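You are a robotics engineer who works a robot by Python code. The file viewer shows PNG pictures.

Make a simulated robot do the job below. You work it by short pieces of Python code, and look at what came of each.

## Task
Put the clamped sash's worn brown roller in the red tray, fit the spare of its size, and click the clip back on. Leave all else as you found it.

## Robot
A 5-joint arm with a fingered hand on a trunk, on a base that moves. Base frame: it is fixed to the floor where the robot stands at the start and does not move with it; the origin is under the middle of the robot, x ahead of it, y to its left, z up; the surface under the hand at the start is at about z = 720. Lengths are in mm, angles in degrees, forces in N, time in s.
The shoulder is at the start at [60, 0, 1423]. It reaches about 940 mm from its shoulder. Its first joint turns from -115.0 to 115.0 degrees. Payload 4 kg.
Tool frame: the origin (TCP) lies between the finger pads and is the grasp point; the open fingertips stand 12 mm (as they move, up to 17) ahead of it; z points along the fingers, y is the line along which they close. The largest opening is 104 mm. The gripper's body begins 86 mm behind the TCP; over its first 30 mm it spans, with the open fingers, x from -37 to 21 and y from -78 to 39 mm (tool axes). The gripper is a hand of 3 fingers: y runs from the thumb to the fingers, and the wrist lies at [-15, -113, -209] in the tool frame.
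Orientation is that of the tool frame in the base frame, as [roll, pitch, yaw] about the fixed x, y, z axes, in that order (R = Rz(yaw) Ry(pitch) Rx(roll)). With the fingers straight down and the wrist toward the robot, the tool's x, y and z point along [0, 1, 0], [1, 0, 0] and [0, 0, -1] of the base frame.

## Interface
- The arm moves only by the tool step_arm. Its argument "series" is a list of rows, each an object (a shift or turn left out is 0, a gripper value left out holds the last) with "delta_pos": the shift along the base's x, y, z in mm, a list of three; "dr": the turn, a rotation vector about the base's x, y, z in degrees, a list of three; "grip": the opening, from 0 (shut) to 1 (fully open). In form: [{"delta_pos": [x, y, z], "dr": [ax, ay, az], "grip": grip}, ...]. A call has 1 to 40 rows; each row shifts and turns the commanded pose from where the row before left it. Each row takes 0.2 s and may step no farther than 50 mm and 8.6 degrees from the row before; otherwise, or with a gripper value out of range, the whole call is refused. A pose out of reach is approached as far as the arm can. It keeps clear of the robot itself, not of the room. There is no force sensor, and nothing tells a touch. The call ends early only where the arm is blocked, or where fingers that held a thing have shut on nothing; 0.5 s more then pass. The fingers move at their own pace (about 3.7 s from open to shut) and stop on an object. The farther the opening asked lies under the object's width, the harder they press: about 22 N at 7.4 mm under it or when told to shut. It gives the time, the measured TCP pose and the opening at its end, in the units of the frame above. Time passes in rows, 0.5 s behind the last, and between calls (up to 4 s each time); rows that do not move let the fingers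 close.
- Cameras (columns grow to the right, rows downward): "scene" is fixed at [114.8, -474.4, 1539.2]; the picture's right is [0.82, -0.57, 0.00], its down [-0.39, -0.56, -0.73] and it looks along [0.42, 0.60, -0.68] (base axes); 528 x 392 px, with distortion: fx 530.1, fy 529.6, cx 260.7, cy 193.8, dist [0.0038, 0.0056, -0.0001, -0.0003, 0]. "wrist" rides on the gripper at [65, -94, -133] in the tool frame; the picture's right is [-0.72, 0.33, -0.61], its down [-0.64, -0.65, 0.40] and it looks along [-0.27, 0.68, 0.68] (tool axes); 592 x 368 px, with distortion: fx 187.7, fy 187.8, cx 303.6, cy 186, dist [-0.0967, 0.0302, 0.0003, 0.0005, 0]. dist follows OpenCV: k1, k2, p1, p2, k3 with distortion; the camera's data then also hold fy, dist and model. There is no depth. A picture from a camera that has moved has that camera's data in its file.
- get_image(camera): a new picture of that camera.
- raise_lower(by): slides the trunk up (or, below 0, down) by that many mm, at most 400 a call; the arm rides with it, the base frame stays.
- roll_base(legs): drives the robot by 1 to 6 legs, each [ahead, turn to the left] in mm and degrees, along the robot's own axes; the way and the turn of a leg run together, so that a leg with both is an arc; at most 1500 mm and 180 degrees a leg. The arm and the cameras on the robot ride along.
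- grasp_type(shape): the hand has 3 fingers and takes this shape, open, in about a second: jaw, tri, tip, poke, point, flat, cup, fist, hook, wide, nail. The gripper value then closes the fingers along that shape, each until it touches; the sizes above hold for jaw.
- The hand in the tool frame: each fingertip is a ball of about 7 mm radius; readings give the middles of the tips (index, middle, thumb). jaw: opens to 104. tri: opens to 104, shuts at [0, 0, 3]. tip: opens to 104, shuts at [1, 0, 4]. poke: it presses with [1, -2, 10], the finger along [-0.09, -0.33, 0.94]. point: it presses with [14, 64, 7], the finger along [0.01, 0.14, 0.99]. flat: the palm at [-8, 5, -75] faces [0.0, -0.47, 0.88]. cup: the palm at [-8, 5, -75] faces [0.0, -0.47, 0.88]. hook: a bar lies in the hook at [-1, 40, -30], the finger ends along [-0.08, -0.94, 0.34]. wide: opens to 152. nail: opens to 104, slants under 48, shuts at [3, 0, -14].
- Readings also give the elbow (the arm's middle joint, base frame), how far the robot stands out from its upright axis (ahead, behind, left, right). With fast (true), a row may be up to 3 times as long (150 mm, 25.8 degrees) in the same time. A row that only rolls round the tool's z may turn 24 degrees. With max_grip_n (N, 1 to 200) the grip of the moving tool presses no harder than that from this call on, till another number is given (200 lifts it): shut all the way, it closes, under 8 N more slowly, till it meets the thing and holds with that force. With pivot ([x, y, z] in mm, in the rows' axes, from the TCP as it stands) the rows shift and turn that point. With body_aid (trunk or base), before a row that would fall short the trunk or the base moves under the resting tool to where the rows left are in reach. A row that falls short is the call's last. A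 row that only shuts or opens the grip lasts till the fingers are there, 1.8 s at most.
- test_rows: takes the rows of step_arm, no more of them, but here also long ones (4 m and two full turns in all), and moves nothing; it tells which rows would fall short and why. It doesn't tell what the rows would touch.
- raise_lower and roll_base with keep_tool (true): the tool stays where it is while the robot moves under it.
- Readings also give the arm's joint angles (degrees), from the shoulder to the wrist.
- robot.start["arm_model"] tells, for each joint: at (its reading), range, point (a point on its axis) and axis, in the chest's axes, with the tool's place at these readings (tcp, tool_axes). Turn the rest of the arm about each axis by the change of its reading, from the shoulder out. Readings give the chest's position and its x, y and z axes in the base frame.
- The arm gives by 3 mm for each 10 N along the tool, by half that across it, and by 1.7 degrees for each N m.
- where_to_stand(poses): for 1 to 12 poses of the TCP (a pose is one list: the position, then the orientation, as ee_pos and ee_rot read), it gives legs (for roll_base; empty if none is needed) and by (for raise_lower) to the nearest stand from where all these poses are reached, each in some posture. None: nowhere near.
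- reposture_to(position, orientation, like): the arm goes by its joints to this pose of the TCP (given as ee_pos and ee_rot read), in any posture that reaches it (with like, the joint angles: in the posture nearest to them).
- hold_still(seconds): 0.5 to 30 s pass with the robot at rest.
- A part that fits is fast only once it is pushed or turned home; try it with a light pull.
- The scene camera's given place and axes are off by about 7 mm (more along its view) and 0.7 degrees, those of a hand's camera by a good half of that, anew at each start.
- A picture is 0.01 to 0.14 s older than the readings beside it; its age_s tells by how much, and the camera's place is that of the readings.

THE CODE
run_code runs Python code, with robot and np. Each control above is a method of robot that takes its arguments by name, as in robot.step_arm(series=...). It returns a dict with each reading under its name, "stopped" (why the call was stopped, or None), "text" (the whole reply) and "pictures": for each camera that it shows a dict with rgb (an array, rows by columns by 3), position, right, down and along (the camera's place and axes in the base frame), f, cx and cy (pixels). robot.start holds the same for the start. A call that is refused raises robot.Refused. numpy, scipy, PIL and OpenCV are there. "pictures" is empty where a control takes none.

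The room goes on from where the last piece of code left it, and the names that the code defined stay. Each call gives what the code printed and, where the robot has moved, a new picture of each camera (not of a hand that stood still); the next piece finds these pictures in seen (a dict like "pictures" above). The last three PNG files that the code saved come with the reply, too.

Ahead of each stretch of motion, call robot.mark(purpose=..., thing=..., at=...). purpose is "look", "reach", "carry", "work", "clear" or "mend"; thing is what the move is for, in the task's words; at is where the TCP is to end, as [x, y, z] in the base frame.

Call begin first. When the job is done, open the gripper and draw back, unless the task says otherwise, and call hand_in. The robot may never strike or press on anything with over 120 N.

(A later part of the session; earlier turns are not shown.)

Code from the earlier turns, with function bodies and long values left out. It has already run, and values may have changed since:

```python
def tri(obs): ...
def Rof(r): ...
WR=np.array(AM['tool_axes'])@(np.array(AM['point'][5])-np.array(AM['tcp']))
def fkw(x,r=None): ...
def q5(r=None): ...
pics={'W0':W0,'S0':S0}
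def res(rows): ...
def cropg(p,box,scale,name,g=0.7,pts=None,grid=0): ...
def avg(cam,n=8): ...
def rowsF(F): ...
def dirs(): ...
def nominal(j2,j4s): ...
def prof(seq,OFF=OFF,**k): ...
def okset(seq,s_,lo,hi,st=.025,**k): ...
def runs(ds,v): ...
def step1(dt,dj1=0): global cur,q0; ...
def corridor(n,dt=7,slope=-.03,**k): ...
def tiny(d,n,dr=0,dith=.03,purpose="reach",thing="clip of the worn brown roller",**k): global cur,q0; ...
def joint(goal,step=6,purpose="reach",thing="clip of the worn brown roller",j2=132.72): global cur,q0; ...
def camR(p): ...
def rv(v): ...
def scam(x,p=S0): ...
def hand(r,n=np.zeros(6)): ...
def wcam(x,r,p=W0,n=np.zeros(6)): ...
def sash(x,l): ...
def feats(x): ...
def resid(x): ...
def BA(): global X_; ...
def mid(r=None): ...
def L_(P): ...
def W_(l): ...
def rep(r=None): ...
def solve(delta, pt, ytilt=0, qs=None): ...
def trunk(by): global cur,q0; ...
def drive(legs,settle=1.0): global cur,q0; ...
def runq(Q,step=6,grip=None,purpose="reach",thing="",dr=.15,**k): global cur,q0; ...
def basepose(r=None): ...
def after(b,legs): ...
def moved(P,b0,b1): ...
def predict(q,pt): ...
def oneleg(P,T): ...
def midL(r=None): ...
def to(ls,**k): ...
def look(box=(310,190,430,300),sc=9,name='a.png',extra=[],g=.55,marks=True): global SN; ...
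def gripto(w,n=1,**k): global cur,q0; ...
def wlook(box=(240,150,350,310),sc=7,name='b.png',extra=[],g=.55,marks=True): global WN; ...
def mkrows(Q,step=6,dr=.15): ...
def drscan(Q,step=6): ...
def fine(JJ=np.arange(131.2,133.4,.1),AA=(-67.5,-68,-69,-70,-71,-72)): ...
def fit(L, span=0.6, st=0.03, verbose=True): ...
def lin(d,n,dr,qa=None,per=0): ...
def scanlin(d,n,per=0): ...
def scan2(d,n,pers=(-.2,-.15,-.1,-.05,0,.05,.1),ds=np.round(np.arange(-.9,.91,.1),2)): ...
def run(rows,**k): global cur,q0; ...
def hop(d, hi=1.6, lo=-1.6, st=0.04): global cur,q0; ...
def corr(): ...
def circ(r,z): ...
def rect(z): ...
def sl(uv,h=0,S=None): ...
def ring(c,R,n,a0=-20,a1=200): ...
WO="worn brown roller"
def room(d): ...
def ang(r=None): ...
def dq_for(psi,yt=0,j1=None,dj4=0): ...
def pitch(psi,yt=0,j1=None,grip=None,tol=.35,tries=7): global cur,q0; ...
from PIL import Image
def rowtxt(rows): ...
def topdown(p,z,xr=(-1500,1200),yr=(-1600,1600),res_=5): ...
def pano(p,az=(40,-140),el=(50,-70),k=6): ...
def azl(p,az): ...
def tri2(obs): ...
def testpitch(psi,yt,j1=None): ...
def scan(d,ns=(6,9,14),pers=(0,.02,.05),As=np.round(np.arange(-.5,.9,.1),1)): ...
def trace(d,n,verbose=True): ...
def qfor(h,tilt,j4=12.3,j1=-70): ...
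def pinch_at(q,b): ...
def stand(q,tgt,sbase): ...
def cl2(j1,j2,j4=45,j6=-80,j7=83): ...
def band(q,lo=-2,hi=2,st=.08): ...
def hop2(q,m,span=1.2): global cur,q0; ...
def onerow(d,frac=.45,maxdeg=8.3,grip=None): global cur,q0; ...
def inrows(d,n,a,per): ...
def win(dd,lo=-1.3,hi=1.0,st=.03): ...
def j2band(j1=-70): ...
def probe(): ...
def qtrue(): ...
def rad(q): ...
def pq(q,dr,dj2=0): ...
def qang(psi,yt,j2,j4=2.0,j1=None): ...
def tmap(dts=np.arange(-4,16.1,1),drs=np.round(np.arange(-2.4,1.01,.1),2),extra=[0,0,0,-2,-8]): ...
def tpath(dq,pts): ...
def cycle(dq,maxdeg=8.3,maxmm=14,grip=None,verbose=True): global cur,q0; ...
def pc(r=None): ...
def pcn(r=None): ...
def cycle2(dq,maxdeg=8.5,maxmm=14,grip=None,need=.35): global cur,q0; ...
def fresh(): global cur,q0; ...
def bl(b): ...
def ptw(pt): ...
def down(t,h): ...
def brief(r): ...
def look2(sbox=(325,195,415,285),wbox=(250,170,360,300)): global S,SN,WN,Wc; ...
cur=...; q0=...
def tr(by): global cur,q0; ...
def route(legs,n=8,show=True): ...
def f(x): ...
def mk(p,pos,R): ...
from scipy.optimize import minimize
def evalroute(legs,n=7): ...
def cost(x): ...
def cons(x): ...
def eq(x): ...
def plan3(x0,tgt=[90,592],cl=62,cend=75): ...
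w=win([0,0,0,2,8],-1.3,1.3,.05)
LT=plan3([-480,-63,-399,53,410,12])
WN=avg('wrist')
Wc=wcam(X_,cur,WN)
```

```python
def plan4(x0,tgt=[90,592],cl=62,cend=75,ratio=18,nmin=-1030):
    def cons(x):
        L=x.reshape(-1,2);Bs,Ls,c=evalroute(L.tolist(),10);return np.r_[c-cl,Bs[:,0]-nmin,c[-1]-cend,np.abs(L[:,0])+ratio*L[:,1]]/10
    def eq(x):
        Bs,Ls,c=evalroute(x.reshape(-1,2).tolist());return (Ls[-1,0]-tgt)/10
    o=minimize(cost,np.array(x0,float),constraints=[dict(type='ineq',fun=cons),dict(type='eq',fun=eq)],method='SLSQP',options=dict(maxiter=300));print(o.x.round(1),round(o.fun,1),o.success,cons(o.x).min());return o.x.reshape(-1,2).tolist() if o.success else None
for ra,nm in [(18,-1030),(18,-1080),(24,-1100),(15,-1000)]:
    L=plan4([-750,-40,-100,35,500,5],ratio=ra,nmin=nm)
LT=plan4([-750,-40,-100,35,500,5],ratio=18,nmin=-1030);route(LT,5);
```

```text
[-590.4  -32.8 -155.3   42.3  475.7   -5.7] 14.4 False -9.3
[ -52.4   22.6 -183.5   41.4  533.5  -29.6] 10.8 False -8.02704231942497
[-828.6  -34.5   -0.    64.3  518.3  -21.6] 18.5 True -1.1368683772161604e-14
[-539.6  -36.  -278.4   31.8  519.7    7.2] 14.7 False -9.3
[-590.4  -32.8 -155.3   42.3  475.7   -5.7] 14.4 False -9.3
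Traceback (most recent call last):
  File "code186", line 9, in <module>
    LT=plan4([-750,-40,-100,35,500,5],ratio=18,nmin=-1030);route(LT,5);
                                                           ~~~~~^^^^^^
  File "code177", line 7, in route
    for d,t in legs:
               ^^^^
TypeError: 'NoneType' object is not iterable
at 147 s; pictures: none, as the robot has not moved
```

```python
LT=plan4([-828,-34.5,-0.1,64,518,-21.6],ratio=22,nmin=-1060);route(LT,5);
```

```text
[-802.6  -36.5   -5.    67.   492.8  -22.4] 18.3 True -2.41087150243402e-10
[-944.  112.  -70.] roller [-183.   88.   34.] roller 149 rib 772 legs 918 792
[-989.  266.  -77.] roller [-237.  146.   34.] roller 203 rib 927 legs 868 913
[-1015.   424.   -85.] roller [-284.  210.   34.] roller 250 rib 1079 legs 827 1033
[-1019.   584.   -92.] roller [-322.  279.   34.] roller 288 rib 1227 legs 794 1150
[-1004.   744.   -99.] roller [-351.  352.   34.] roller 317 rib 1370 legs 774 1264

[-1004.   745.   -86.] roller [-278.  515.   34.] roller 262 rib 1371 legs 774 1264
[-1004.   746.   -72.] roller [-244.  691.   34.] mid pip 318 rib 1372 legs 774 1265
[-1004.   747.   -59.] roller [-253.  870.   34.] mcp 450 rib 1373 legs 774 1266
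[-1005.   748.   -46.] roller [-302. 1041.   34.] mcp 609 rib 1374 legs 775 1267
[-1006.   748.   -32.] roller [-390. 1197.   34.] wrist 755 rib 1375 legs 776 1268

[-924.  693.  -37.] roller [-276. 1092.   34.] wrist 620 rib 1296 legs 692 1175
[-848.  631.  -41.] roller [-170.  978.   34.] wrist 483 rib 1216 legs 619 1081
[-776.  563.  -46.] roller [-73. 856.  34.] wrist 346 rib 1133 legs 559 985
[-710.  490.  -50.] roller [ 13. 727.  34.] wrist 211 rib 1049 legs 518 888
[-650.  412.  -55.] roller [ 90. 592.  34.] flange 75 rib 963 legs 502 791
at 147 s; pictures: none, as the robot has not moved
```

```python
drive([[-770,-35]],settle=0);print(bl(basepose()),cur['fingertips'])
WN=avg('wrist');Wc=wcam(X_,cur,WN);pics['W14']=Wc
cropg(Wc,(250,170,360,300),7,'b.png',.5,grid=10)
```

```text
t 151.7 [212.2, 163.7, 1028.5] [-69.9, 132.7, 0.0, 2.3, 0.0, -53.5, 68.1] wrist z 992.9 |  []
   mid [-345.79  345.93   40.99] index [-345.    341.71   44.99] thumb [-346.57  350.16   36.99] psi -6.0 ytilt 22.5 yaw 6.2 w 2.5 trunk 1.0 base [-385.1, 627.7, -106.4]
[-1010.14   708.67   -97.64] [[5.0, 2.8, 3.0], [-10.5, 11.2, 3.5], [0.9, -8.2, 3.2]]
at 152 s; pictures: scene, wrist, b.png
```

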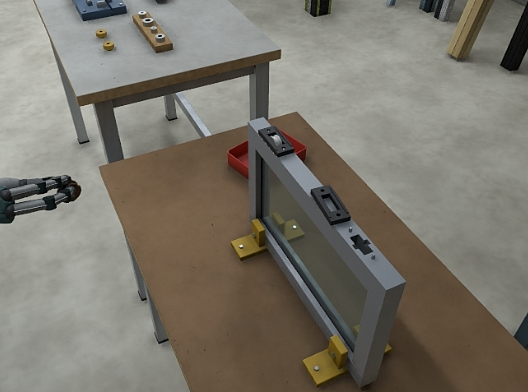

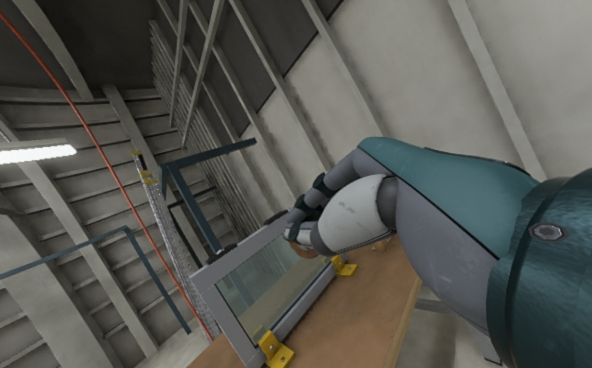

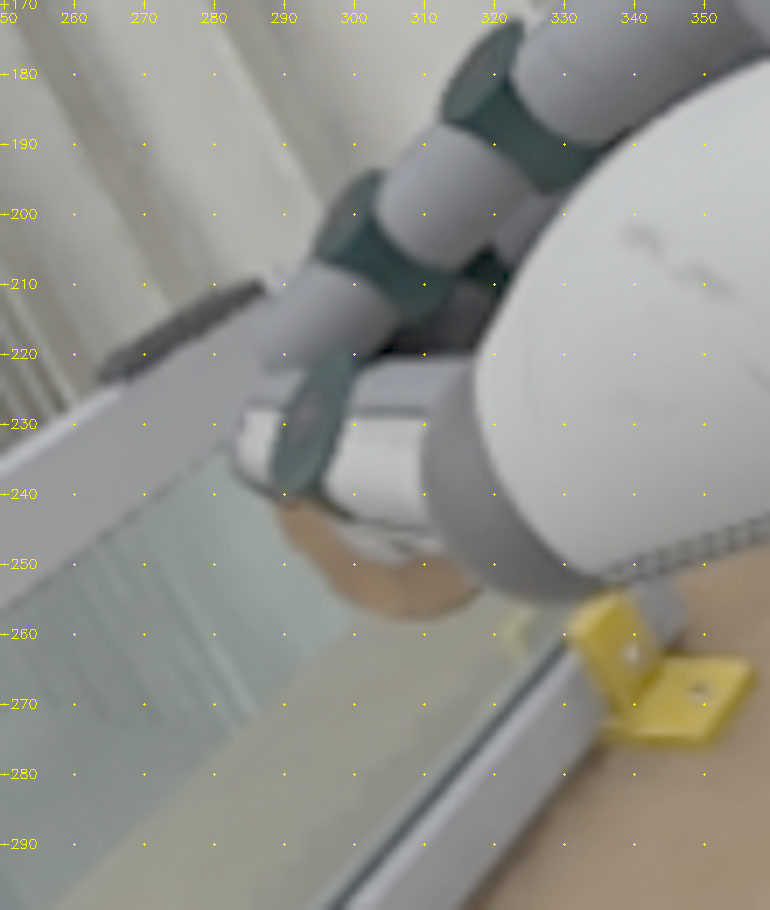

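```python
LT=plan4([-1,60,500,-15],ratio=24,nmin=-1060,cend=65,cl=60);route(LT,5)
drive(LT,settle=0);print(bl(basepose()),cur['fingertips']);pcn()
```

```text
[ 39.8  66.2 480.8 -19.4] 9.6 True -3.631646450230619e-09
[-1010.   701.   -84.] roller [-279.  494.   34.] roller 256 rib 1332 legs 778 1233
[-1009.   693.   -71.] roller [-249.  659.   34.] mid pip 300 rib 1324 legs 777 1226
[-1005.   686.   -58.] roller [-258.  827.   34.] mcp 418 rib 1316 legs 773 1218
[-1000.   680.   -45.] roller [-306.  988.   34.] mcp 564 rib 1309 legs 768 1210
[-994.  675.  -31.] roller [-389. 1134.   34.] wrist 706 rib 1302 legs 762 1202

[-914.  622.  -35.] roller [-279. 1039.   34.] wrist 577 rib 1225 legs 685 1112
[-837.  564.  -39.] roller [-175.  937.   34.] wrist 448 rib 1148 legs 618 1020
[-765.  500.  -43.] roller [-79. 828.  34.] wrist 319 rib 1069 legs 566 926
[-697.  432.  -47.] roller [  9. 713.  34.] wrist 191 rib 990 legs 532 832
[-634.  360.  -51.] roller [ 90. 592.  34.] flange 65 rib 910 legs 520 737

t 157.5 [684.1, 356.5, 1028.9] [-69.9, 133.3, 0.0, 1.2, 0.0, -52.9, 68.0] wrist z 993.3 |  []
   mid [ 87.01 609.77  41.38] index [ 90.66 607.53  45.39] thumb [ 83.36 612.02  37.36] psi -6.1 ytilt 22.7 yaw 54.0 w 2.3 trunk 1.0 base [-59.2, 228.6, -58.7]
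[-626.78  364.4   -49.94] [[5.0, 2.8, 3.0], [-10.5, 11.2, 3.5], [0.9, -8.2, 3.2]]
   closed pinch [ 91.49 606.13  34.64] middle [102.21 598.9   34.06] thumb [ 80.78 613.36  35.21] yaw -34.0 tilt -2.5
at 158 s; pictures: scene, wrist
```

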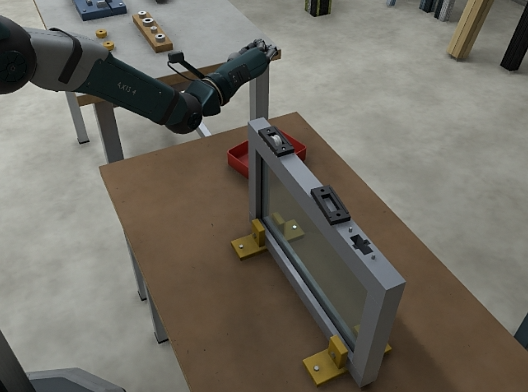

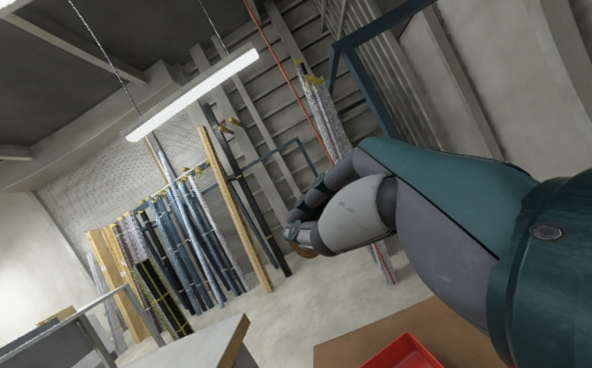

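```python
tmap(dts=np.arange(-8,8.1,1),drs=np.round(np.arange(-1.5,2.01,.1),2),extra=[0,0,0,3,0]);print(j2band())
for dj in (3,4,6,8): print(dj,win([0,0,0,dj,0],-3,1.5,.1))
```

```text
|                    
 -8.0  ######.................###########..
 -7.0  #################################...
 -6.0  ################################....
 -5.0  ################################....
 -4.0  ###############################.....
 -3.0  ###############################.....
 -2.0  ##############################......
 -1.0  #############################.......
  0.0  ############################........
  1.0  ##########################..........
  2.0  ###########################.........
  3.0  ###########################.........
  4.0  #############.#..##.................
  5.0  #####..#............................
  6.0  ....................................
  7.0  ....................................
  8.0  ....................................
[(132.6, 133.38)]
3 [(-2.7, 1.2)]
4 [(-2.6, 1.2)]
6 [(-2.5, 1.2)]
8 [(-2.4, 1.3)]
at 158 s; pictures: scene, wrist
```

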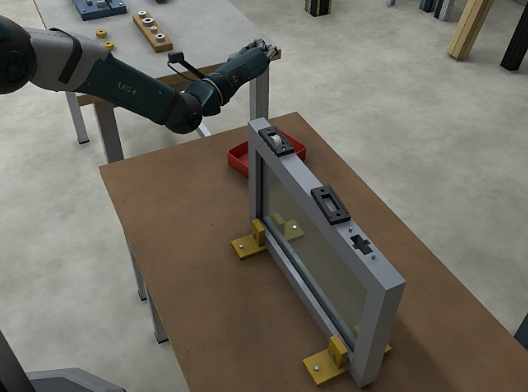

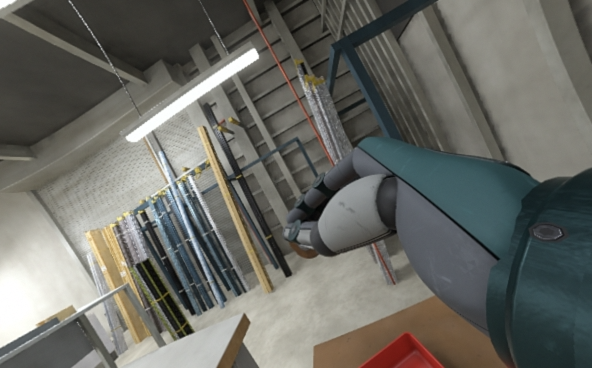

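```python
def wpath(dq,n,dt=-2,dr=0):
    qa=qtrue();u,t=dirs();F=[]
    for i in range(n+1):
        P,R=fkw(qa+np.array(dq,float)*i/n);F.append((P+(t*dt+u*dr)*i/n,R))
    return rowsF(F)
rows=wpath([0,0,0,12,0],5);print(res(rows))
if res(rows)=='OK': run(rows)
pcn();print(cur['fingertips'])
```

```text
OK
t 159.1 [685.6, 356.3, 978.1] [-69.8, 133.3, 0.0, 1.4, 0.0, -41.1, 68.0] wrist z 992.1 |  []
   mid [ 89.05 610.01  -9.28] index [ 93.84 607.86  -4.64] thumb [ 84.26 612.15 -13.93] psi -16.0 ytilt 15.1 yaw 55.3 w 1.8 trunk 1.0 base [-59.2, 228.7, -58.7]
   closed pinch [ 91.86 605.75 -16.81] middle [102.29 598.41 -18.98] thumb [ 81.43 613.1  -14.64] yaw -35.1 tilt -9.7
[[6.4, 3.8, 2.9], [-12.3, 11.6, 3.5], [0.1, -8.7, 3.6]]
at 159 s; pictures: scene, wrist
```

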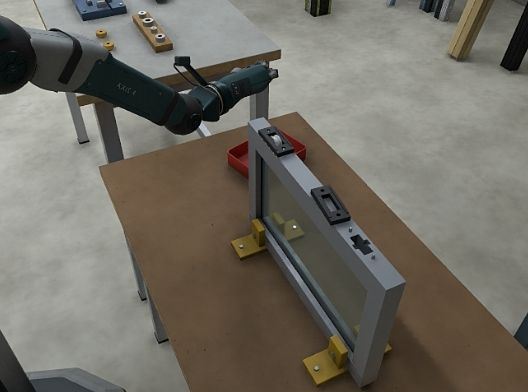

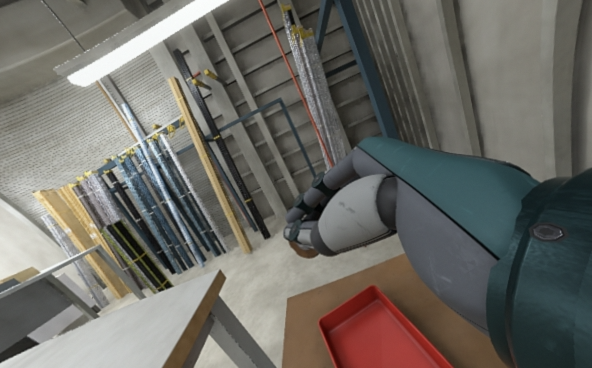

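```python
SN=avg('scene');S=scam(X_,SN);WN=avg('wrist');Wc=wcam(X_,cur,WN)
cropg(Wc,(300,265,470,368),6,'b.png',.6,grid=10)
print(tri([(S,305.8,146.5),(Wc,375,285)]))
def sph(C,c,r):
    v=c-C['position'];v/=np.linalg.norm(v);a=np.cross(v,[0,0,1.]);a/=np.linalg.norm(a);b=np.cross(v,a);return [c+r*(a*np.cos(t)+b*np.sin(t)) for t in np.linspace(0,2*np.pi,40)]
cropg(S,(140,45,300,150),7,'a.png',.5,grid=10,pts=[sph(S,ptw(WR),45),sph(S,ptw(WR*.66),35)])
print(L_(ptw(WR)),L_(ptw(WR*.66)))
```

```text
(array([786.07, 291.87, 759.49]), [array([-0.3,  0.4]), array([-0.4, -0.7])])
[-118.35  489.2     3.2 ] [-47.66 528.59  -1.55]
at 159 s; pictures: b.png, a.png
```

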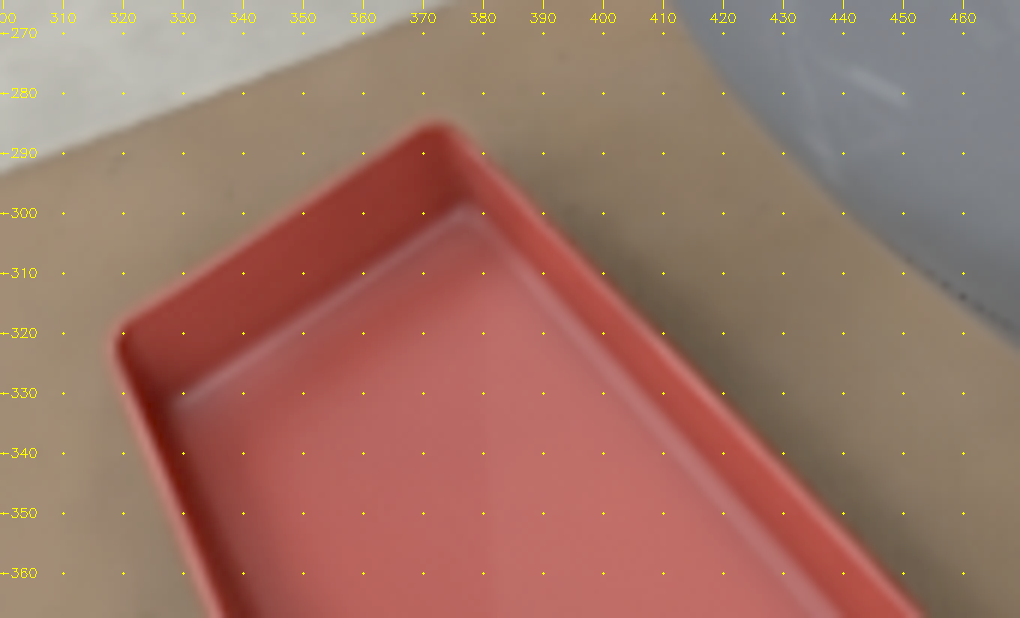

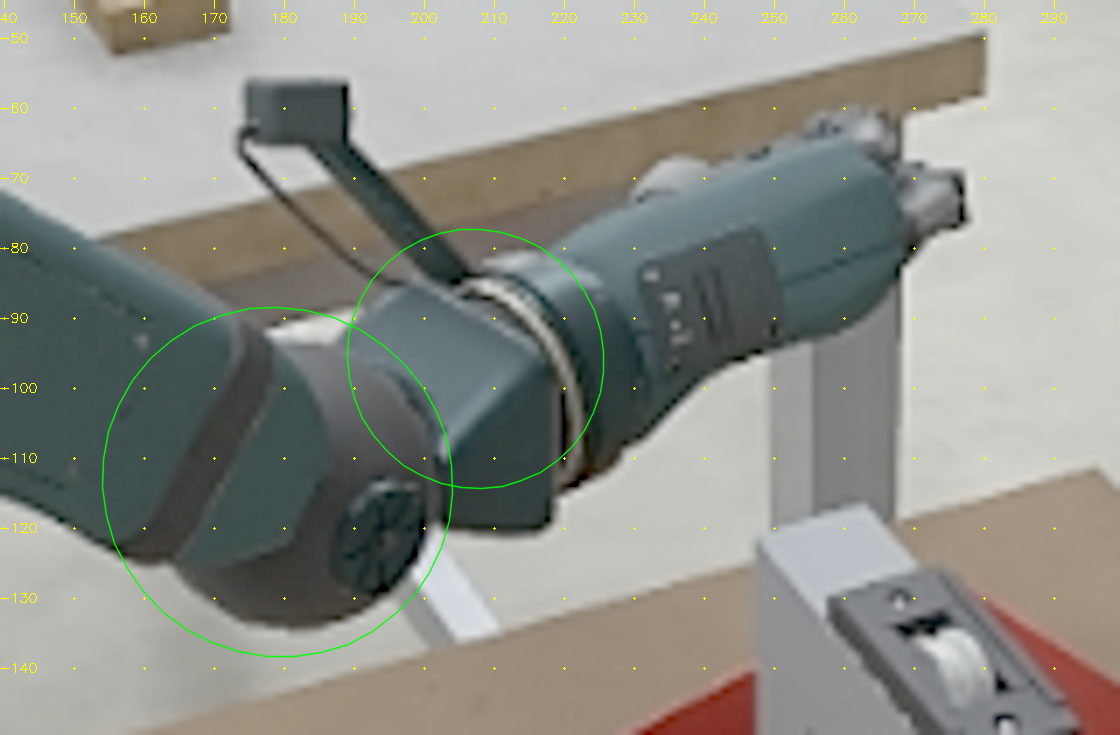

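```python
tr(-200)
look2((180,100,320,210),(250,170,400,340))
```

```text
t 160.1 [687.7, 355.2, 969.4] [-69.9, 132.7, 0.0, 2.8, 0.0, -41.9, 68.0] wrist z 983.1 | the arm was blocked (arm near the robot's body) []
   mid [ 91.3  609.24 -17.98] index [ 96.08 607.09 -13.33] thumb [ 86.52 611.39 -22.63] psi -15.9 ytilt 15.2 yaw 55.2 w 1.8 trunk 10.0 base [-59.2, 228.7, -58.7]
   closed pinch [ 94.12 604.99 -25.5 ] middle [104.54 597.63 -27.66] thumb [ 83.69 612.34 -23.35] yaw -35.2 tilt -9.6
[[6.4, 3.8, 2.9], [-12.3, 11.6, 3.5], [0.1, -8.7, 3.6]]
at 160 s; pictures: scene, wrist, a.png, b.png
```

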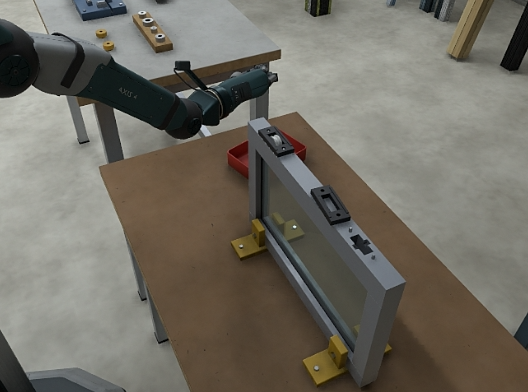

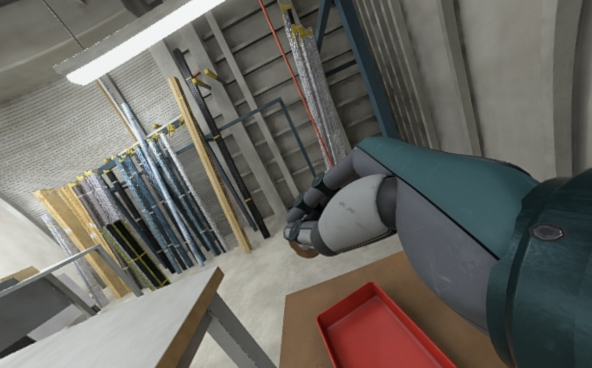

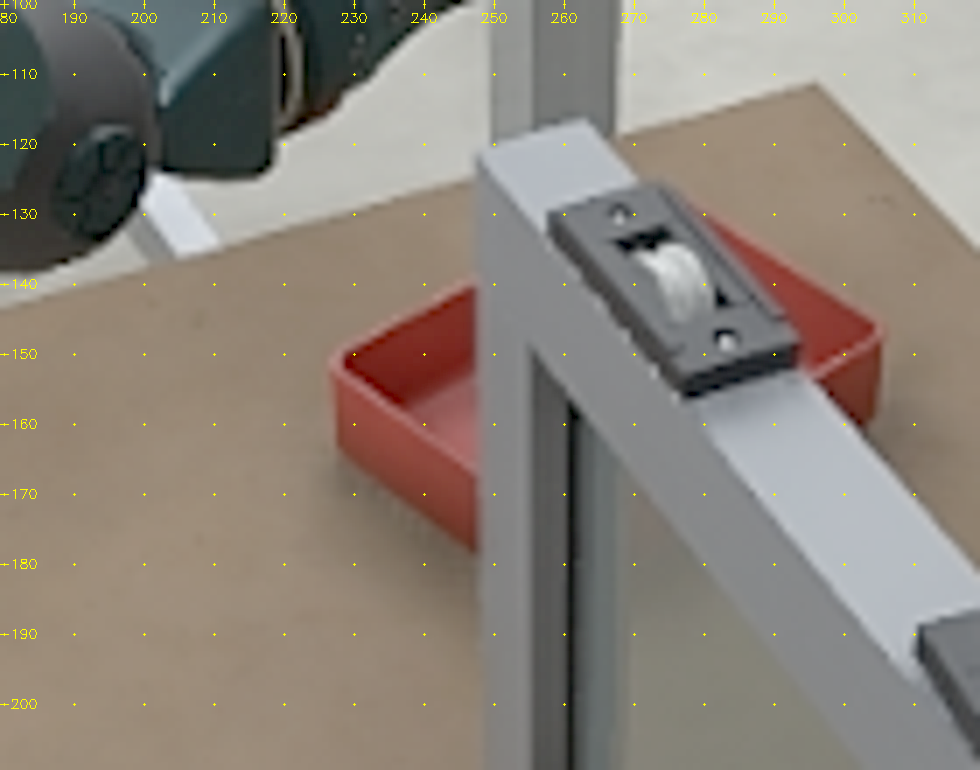

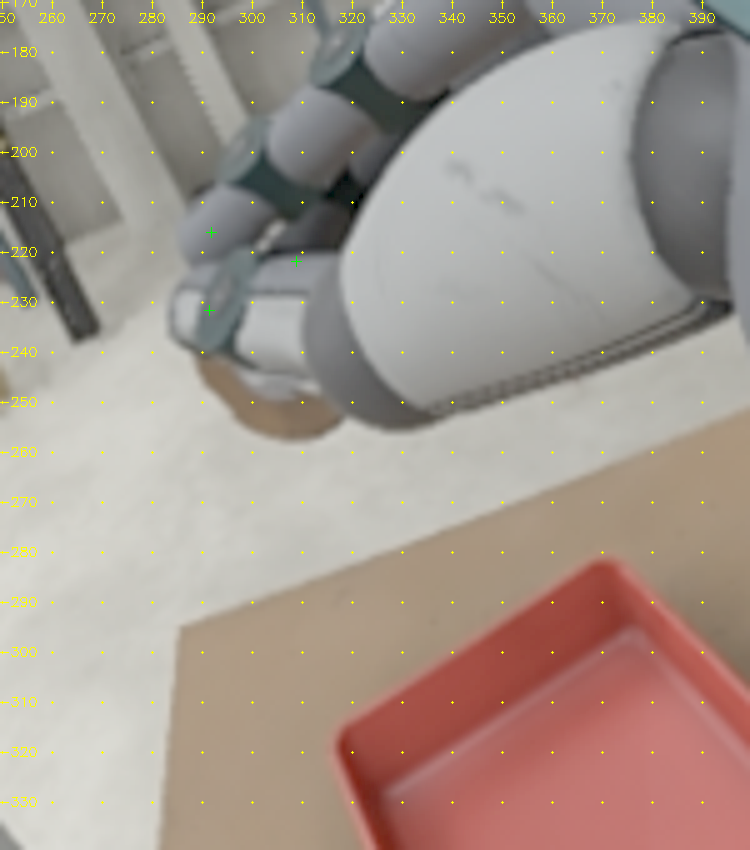

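```python
def trunkto(goal,step=24,maxfail=4):
    # goal: mm under the trunk's top
    global cur,q0
    fails=0
    while fails<=maxfail:
        d=cur['trunk travel left (down, up)'][1]-goal
        if abs(d)<1.2: break
        n=np.ceil(abs(d)/step-1e-6);t0=cur['trunk travel left (down, up)'][1]
        cur=robot.raise_lower(by=float(d/n));q0=q5();brief(cur)
        if cur['stopped'] or 'out of reach' in cur['text'] or abs(t0-cur['trunk travel left (down, up)'][1])<.5:
            fails+=1;step=min(step,24)
            if 'out of reach' in cur['text']: break
    rep()
trunkto(201,32);pcn()
look2((180,100,320,210),(250,170,400,340))
```

```text
t 161.1 [686.9, 356.3, 937.2] [-69.9, 132.8, 0.0, 2.4, 0.0, -41.7, 68.0] wrist z 950.9 |  []
t 162.1 [686.2, 357.0, 906.8] [-69.9, 132.8, 0.0, 2.4, 0.0, -41.7, 68.0] wrist z 920.5 |  []
t 163.2 [687.3, 356.7, 874.7] [-69.9, 132.9, 0.0, 2.2, 0.0, -41.6, 68.0] wrist z 888.4 |  []
t 163.8 [687.4, 356.8, 874.6] [-69.9, 132.5, 0.0, 2.9, 0.0, -41.9, 68.0] wrist z 888.3 | the arm was blocked (arm near the robot's body) []
t 164.8 [686.0, 356.9, 850.8] [-69.9, 132.9, 0.0, 2.1, 0.0, -41.6, 68.0] wrist z 864.5 |  []
t 165.8 [685.6, 355.5, 825.9] [-69.8, 132.8, 0.0, 2.4, 0.0, -41.6, 68.0] wrist z 839.6 |  []
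t 166.7 [686.3, 355.9, 802.6] [-69.9, 132.9, 0.0, 2.1, 0.0, -41.5, 68.0] wrist z 816.3 |  []
t 167.5 [686.6, 356.8, 779.7] [-69.9, 133.0, 0.0, 1.9, 0.0, -41.4, 68.0] wrist z 793.4 |  []
   mid [  89.1   610.6  -208.48] index [  93.19  608.64 -204.29] thumb [  85.02  612.55 -212.67] psi -15.9 ytilt 15.2 yaw 55.2 w 1.8 trunk 201.0 base [-59.2, 228.7, -58.7]
   closed pinch [  92.78  606.4  -215.2 ] middle [ 103.21  599.04 -217.36] thumb [  82.36  613.76 -213.05] yaw -35.2 tilt -9.6
at 168 s; pictures: scene, wrist, a.png, b.png
```

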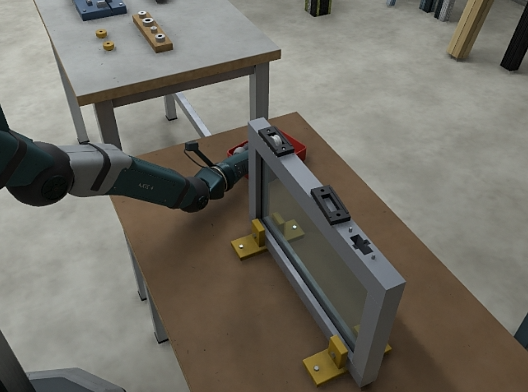

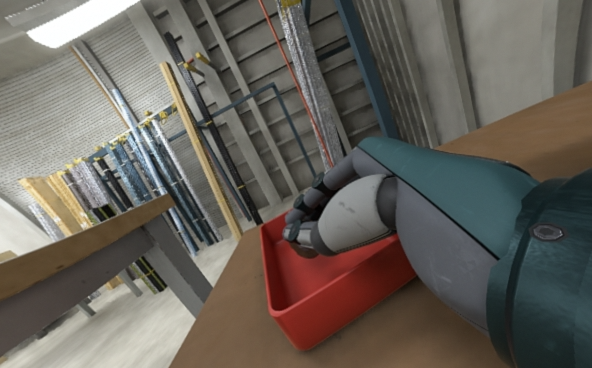

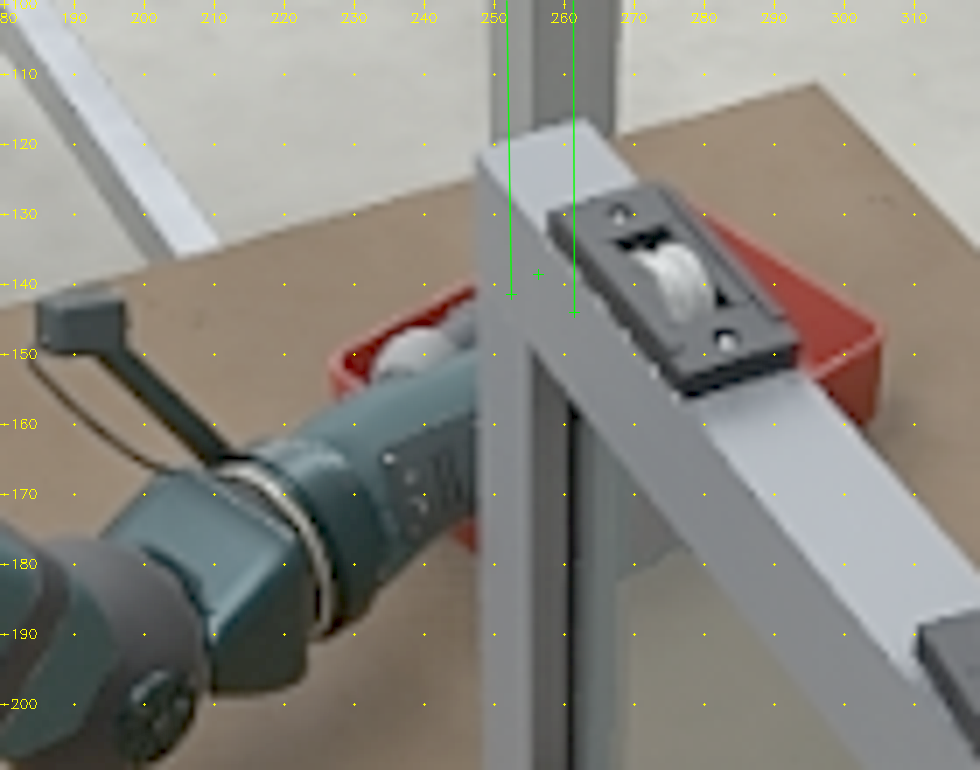

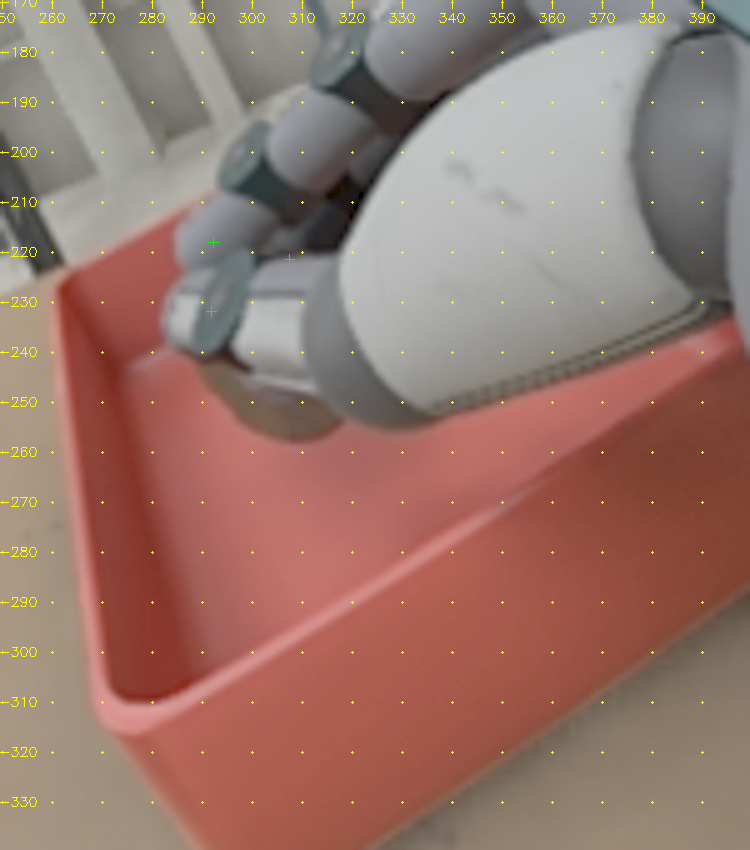

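```python
robot.mark(purpose='clear',thing=WO,at=(np.array(cur['ee_pos'])+[0,0,48]).round(1).tolist())
gripto(30)
trunkto(153,24)
look2((180,100,320,210),(250,170,420,368))
```

```text
t 168.8 [686.2, 356.7, 779.9] [-69.9, 132.9, 0.0, 2.1, 0.0, -41.5, 68.0] wrist z 793.6 |  []
   mid [  91.3   609.45 -207.41] index [ 110.17  600.12 -198.92] thumb [  72.42  618.79 -215.91] psi -15.9 ytilt 15.2 yaw 55.2 w 28.5 trunk 201.0 base [-59.2, 228.7, -58.7]
[[5.8, 22.0, 4.0], [-10.0, 22.6, 3.5], [-0.2, -23.0, 2.7]]
t 169.9 [686.9, 356.5, 802.5] [-69.8, 132.8, 0.0, 2.4, 0.0, -41.7, 68.0] wrist z 816.2 |  []
t 170.9 [685.7, 355.9, 826.0] [-69.9, 132.9, 0.0, 2.3, 0.0, -41.7, 68.0] wrist z 839.7 |  []
   mid [  90.93  608.59 -161.31] index [ 109.8   599.25 -152.82] thumb [  72.05  617.93 -169.81] psi -15.9 ytilt 15.2 yaw 55.2 w 28.7 trunk 153.0 base [-59.2, 228.7, -58.7]
at 171 s; pictures: scene, wrist, a.png, b.png
```

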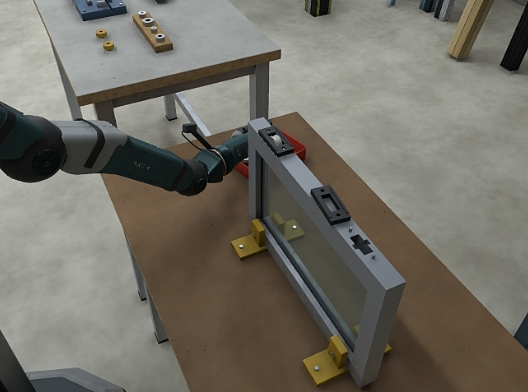

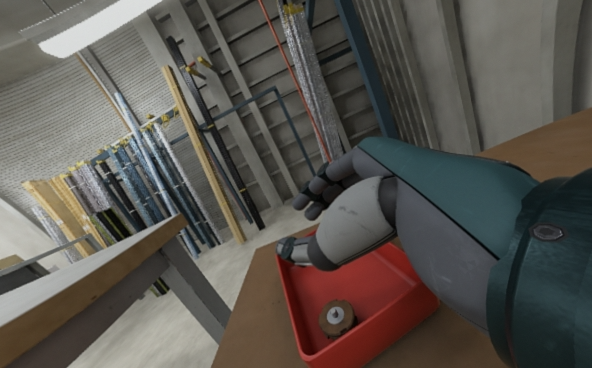

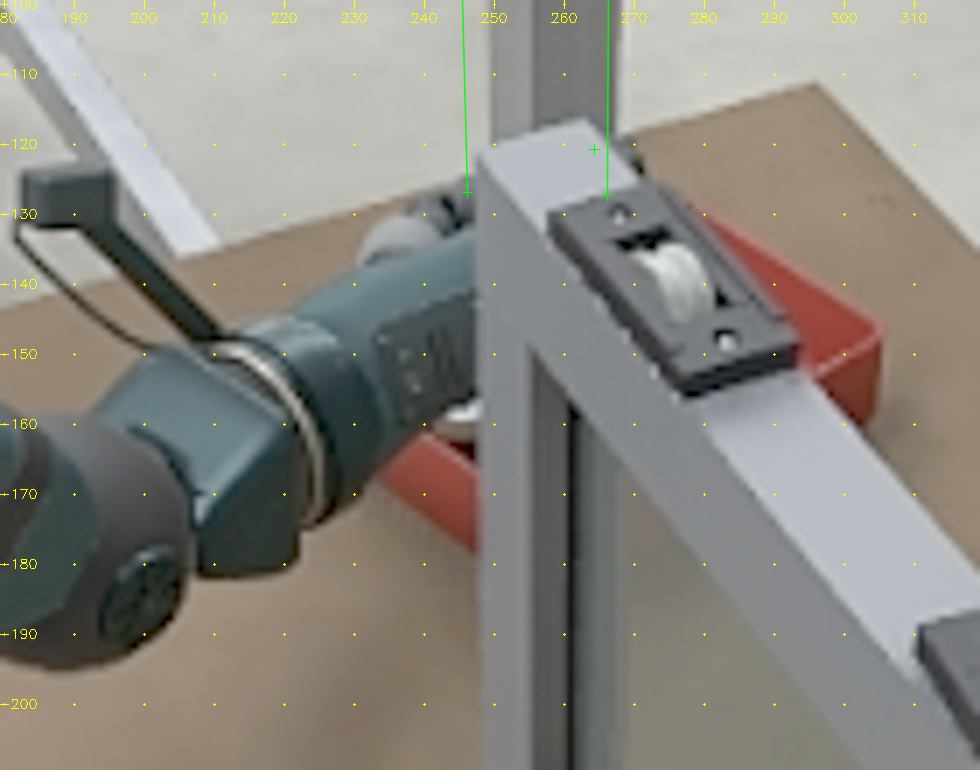

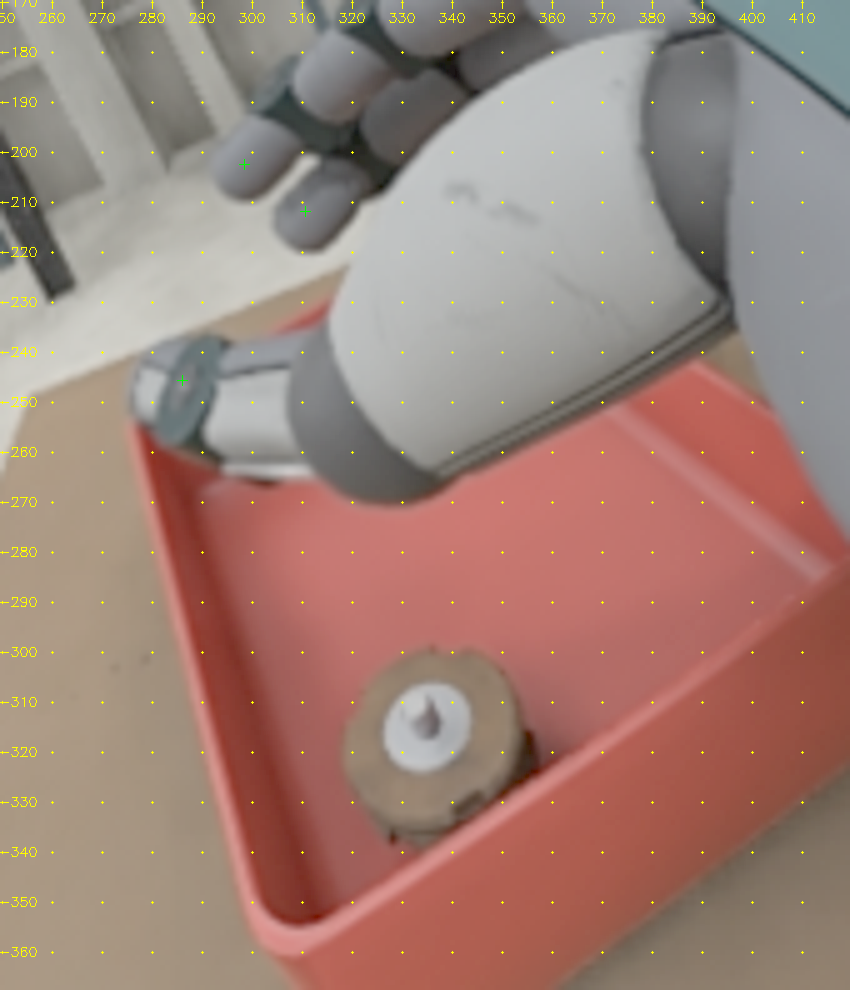

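```python
SP='spare roller'
pics['WTRAY']=Wc
d=dq_for(-5,0);print(d)
robot.mark(purpose='reach',thing=SP,at=fkw(qtrue()+d)[0].round(1).tolist())
tmap(dts=np.arange(-8,8.1,2),drs=np.round(np.arange(-1.5,2.01,.1),2),extra=d*.4)
def wpath(dq,n,dt=-2,dr=0):
    qa=qtrue();u,t=dirs();F=[]
    for i in range(n+1):
        P,R=fkw(qa+np.array(dq,float)*i/n);F.append((P+t*dt*i/n+u*dr*min(1,i/2),R))
    return rowsF(F)
rows=wpath(d,5,-2.5,-.7);print(res(rows))
if res(rows)=='OK': run(rows)
```

```text
[ 0.    0.    0.    0.48 19.02]
                      |                    
 -8.0  ....................#########.......
 -6.0  ..................#########.........
 -4.0  ..........#.##############..........
 -2.0  ########################............
  0.0  ######################..............
  2.0  #####################...............
  4.0  ###################.................
  6.0  ..###############...................
  8.0  ....................................
OK
t 172.3 [685.4, 353.4, 834.0] [-69.9, 132.9, 0.0, 2.6, 0.0, -41.7, 85.0] wrist z 838.1 |  []
   mid [  91.29  605.49 -152.44] index [ 110.64  594.14 -148.91] thumb [  71.95  616.85 -155.97] psi -6.1 ytilt 1.6 yaw 57.0 w 28.7 trunk 153.0 base [-59.2, 228.7, -58.7]
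at 172 s; pictures: scene, wrist
```

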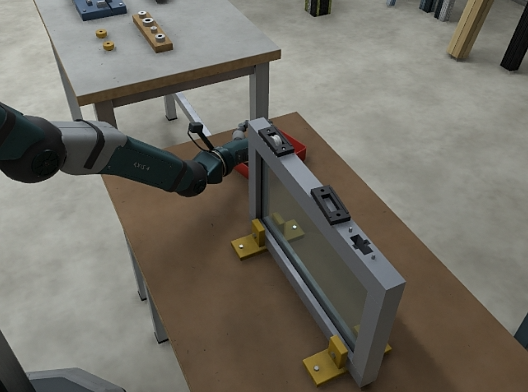

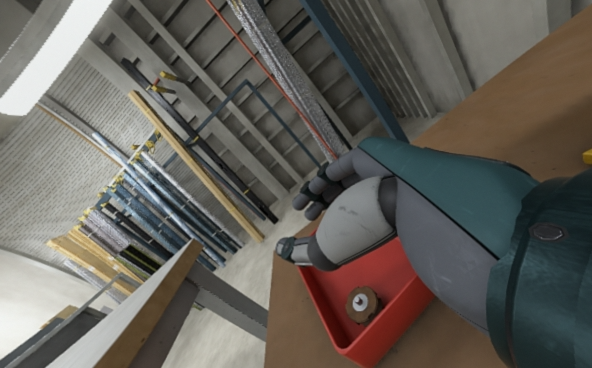

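```python
PT=np.array([0,-.5,3.5])
HP={'roller':(PT,12),'index':([0,59,3],9),'thumb':([0,-60,2],9),'pip':([-5,60,-30],14),'mcp':([-15,30,-70],16),'thenar':([-5,-45,-90],38),'flange':(WR*.66,48),'wrist':(WR,50)}
yoff=np.degrees(np.arctan2(Rof(cur)[1,2],Rof(cur)[0,2]))-basepose()[2];print(yoff)
def planr(x0,tgt,hd,ratio=11,cl=45,nmin=-1020,tolh=3):
    def cons(x):
        L=x.reshape(-1,2);Bs,Ls,c=evalroute(L.tolist(),8)
        legs=np.minimum(np.hypot(Bs[:,0]+232,Bs[:,1]-700),np.hypot(Bs[:,0]+230,Bs[:,1]-886))-375
        return np.r_[c-cl,Bs[:,0]-nmin,-570-Bs[:,0],legs,800-Ls[:,:,1].max(1),np.abs(L[:,0])+ratio*L[:,1],10*(tolh-abs(Bs[-1,2]-hd))]/10
    def eq(x):
        Bs,Ls,c=evalroute(x.reshape(-1,2).tolist(),1);return (Ls[-1,0]-tgt)/10
    sc=np.tile([100,10],len(x0)//2)
    o=minimize(lambda z:cost(z*sc),np.array(x0,float)/sc,constraints=[dict(type='ineq',fun=lambda z:cons(z*sc)),dict(type='eq',fun=lambda z:eq(z*sc))],bounds=[(-12,12),(-9,9)]*(len(x0)//2),method='SLSQP',options=dict(maxiter=150));x=o.x*sc;print(x.round(1),round(o.fun,1),o.success,round(cons(x).min(),2));return (o.fun,x.reshape(-1,2).tolist()) if o.success else (1e9,None)
out={}
for ra in (0,11,20):
    c=[planr(x0,[-122,-97],-yoff,ra) for x0 in ([-520,-44,650,-12,-200,0],[-520,-35,700,-15,-200,-10,-20,5],[-600,-28,800,-22,-350,-15,50,8])];out[ra]=min(c,key=lambda z:z[0])
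```

```text
106.9313332800015
[-489.1  -40.4  901.2    0.6 -432.2  -14.1] 19.1 True -0.0
[-489.2  -40.4  646.3    0.5  -32.4  -22.1 -148.6    8.1] 15.3 True -0.0
[-489.2  -40.4  672.     0.5 -207.6  -29.4   -0.    15.5] 16.4 True -0.0
[-489.1  -40.4  901.2    0.6 -432.2  -14.1] 19.1 True -0.0
[-489.1  -40.4  739.5    0.5 -208.8  -19.   -63.7    5. ] 16.2 True -0.0
[-489.1  -40.4  739.5    0.5 -208.8  -19.   -63.7    5. ] 16.2 True 0.0
[-577.8  -28.9 1010.7  -15.6 -474.3   -9.5] 21.1 True -0.0
[-544.7  -27.2  842.   -20.8 -285.6  -14.3  -58.7    8.4] 18.2 True -0.0
[-544.7  -27.2  842.   -20.8 -285.6  -14.3  -58.7    8.4] 18.2 True -0.0
at 172 s; pictures: none, as the robot has not moved
```

```python
LR=out[20][1];route(LR,4)
TK=W_(np.array([-122,-97,0.]));TK[2]=834
robot.mark(purpose='reach',thing=SP,at=TK.round(1).tolist())
cur=robot.grasp_type(shape='tip');q0=q5();brief(cur)
drive(LR[:1],settle=0);print(bl(basepose()))
WN=avg('wrist');Wc=wcam(X_,cur,WN);pics['W15']=Wc
```

```text
[-708.  474.  -57.] roller [  34.  628. -155.] mcp 119 rib 1033 legs 523 873
[-776.  592.  -64.] roller [ -21.  657. -155.] mcp 155 rib 1161 legs 552 1009
[-829.  717.  -70.] roller [ -72.  692. -155.] pip 199 rib 1295 legs 597 1144
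[-867.  848.  -77.] roller [-118.  733. -155.] pip 254 rib 1431 legs 654 1277

[-830.  641.  -82.] roller [ -94.  459. -155.] index 45 rib 1221 legs 600 1079
[-811.  431.  -88.] roller [ -96.  183. -155.] index 51 rib 1013 legs 635 898
[-812.  221.  -93.] roller [-122.  -91. -155.] thumb 118 rib 813 legs 746 746
[-832.   11.  -98.] roller [-173. -362. -155.] thumb 338 rib 629 legs 906 646

[-820.   82. -102.] roller [-185. -332. -155.] thumb 316 rib 687 legs 846 670
[-803.  151. -105.] roller [-196. -301. -155.] thumb 294 rib 745 legs 785 695
[-783.  219. -109.] roller [-204. -270. -155.] thumb 273 rib 802 legs 724 723
[-757.  286. -112.] roller [-211. -238. -155.] thumb 253 rib 859 legs 663 753

[-752.  300. -110.] roller [-187. -204. -155.] thumb 213 rib 871 legs 650 760
[-747.  314. -108.] roller [-164. -169. -155.] thumb 175 rib 884 legs 638 767
[-743.  328. -106.] roller [-142. -133. -155.] thumb 140 rib 896 legs 626 775
[-739.  342. -104.] roller [-122.  -97. -155.] thumb 108 rib 909 legs 615 783

t 173.2 [685.6, 353.5, 833.7] [-69.9, 132.8, 0.0, 2.9, 0.0, -41.8, 85.1] wrist z 837.8 |  []
t 176.4 [497.1, 514.8, 834.0] [-69.8, 132.9, 0.0, 2.7, 0.0, -41.7, 85.1] wrist z 837.9 |  []
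   mid [-119.61  734.66 -155.02] index [ -90.24  683.85 -153.8 ] thumb [-148.98  785.48 -156.24] psi -6.0 ytilt 1.5 yaw 29.6 w 99.0 trunk 153.0 base [-222.6, 748.0, -86.0]
[-868.06  852.52  -77.41]
at 176 s; pictures: scene, wrist
```

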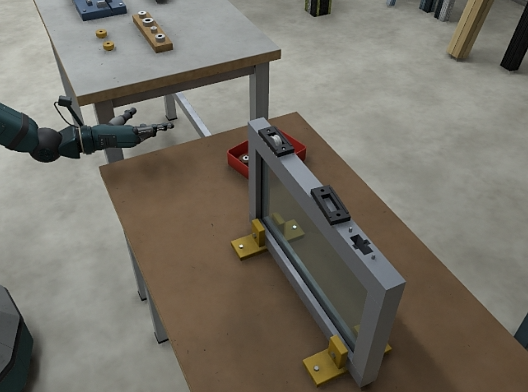

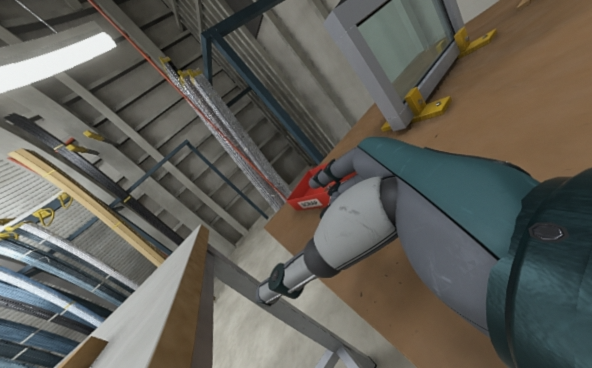

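```python
_,LR=planr([842,-20.8,-285.6,-14.3,-58.7,8.4],[-122,-97],-yoff,20)
drive([[LR[0][0]*.79,LR[0][1]*.79]],settle=.5);print(bl(basepose()))
WN=avg('wrist',16);Wc=wcam(X_,cur,WN);pics['W16']=Wc;print(L_(Wc['position']))
Image.fromarray(pano(Wc,az=(40,-80),el=(0,-75),k=9)).save('a.png')
```

```text
[ 848.   -20.3 -285.3  -14.3  -61.4    8. ] 12.5 True 0.0
t 180.2 [356.2, -332.9, 834.9] [-69.8, 132.9, 0.0, 2.7, 0.0, -41.7, 85.1] wrist z 839.0 |  []
   mid [-128.17 -124.51 -154.92] index [-114.04 -181.47 -153.62] thumb [-142.3   -67.55 -156.22] psi -6.1 ytilt 1.6 yaw 13.5 w 99.0 trunk 153.0 base [-270.5, 87.8, -102.4]
[-813.93  192.8   -93.39]
[-268.72  -64.09  -82.74]
at 181 s; pictures: scene, wrist, a.png
```

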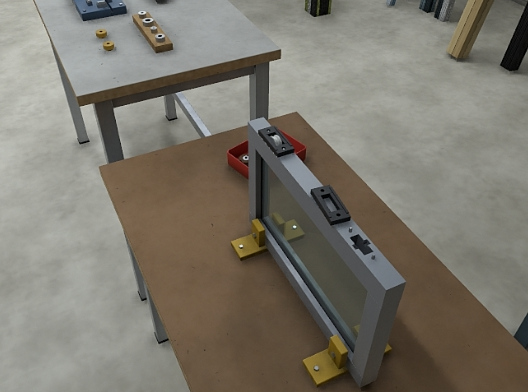

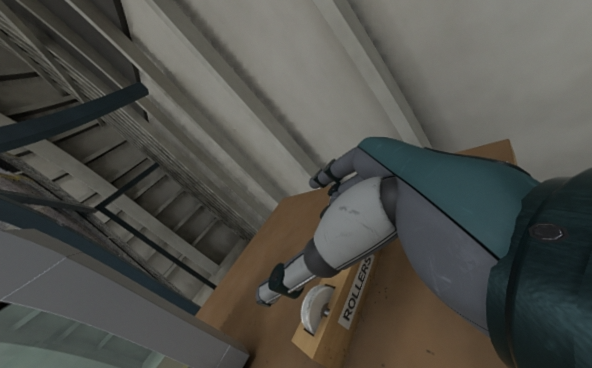

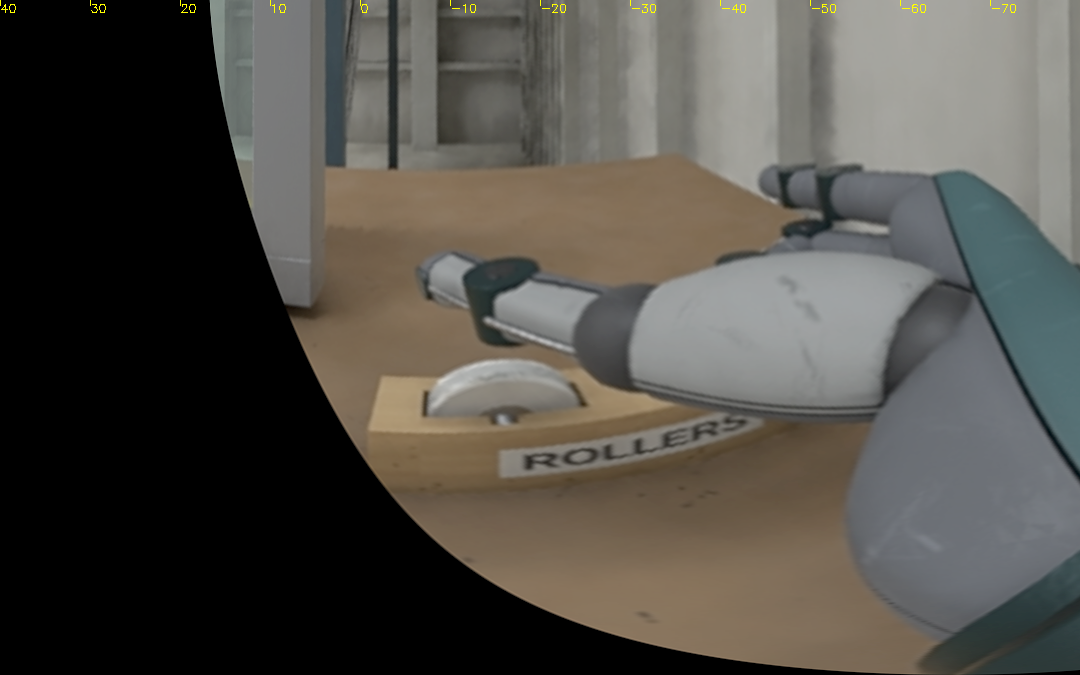

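```python
gripto(34,n=2)
WN=avg('wrist',16);Wc=wcam(X_,cur,WN);pics['W17']=Wc
cropg(Wc,(280,235,400,368),8,'a.png',.7,grid=10)
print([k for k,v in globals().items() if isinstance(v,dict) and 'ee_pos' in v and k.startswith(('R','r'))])
```

```text
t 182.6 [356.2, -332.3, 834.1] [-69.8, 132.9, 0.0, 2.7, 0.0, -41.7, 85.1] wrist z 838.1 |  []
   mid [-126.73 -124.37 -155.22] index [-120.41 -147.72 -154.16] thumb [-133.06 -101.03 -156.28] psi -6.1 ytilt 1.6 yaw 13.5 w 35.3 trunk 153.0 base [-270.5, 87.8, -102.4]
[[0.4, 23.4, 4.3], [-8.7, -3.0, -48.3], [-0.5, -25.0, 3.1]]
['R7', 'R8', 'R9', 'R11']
at 183 s; pictures: scene, wrist, a.png
```

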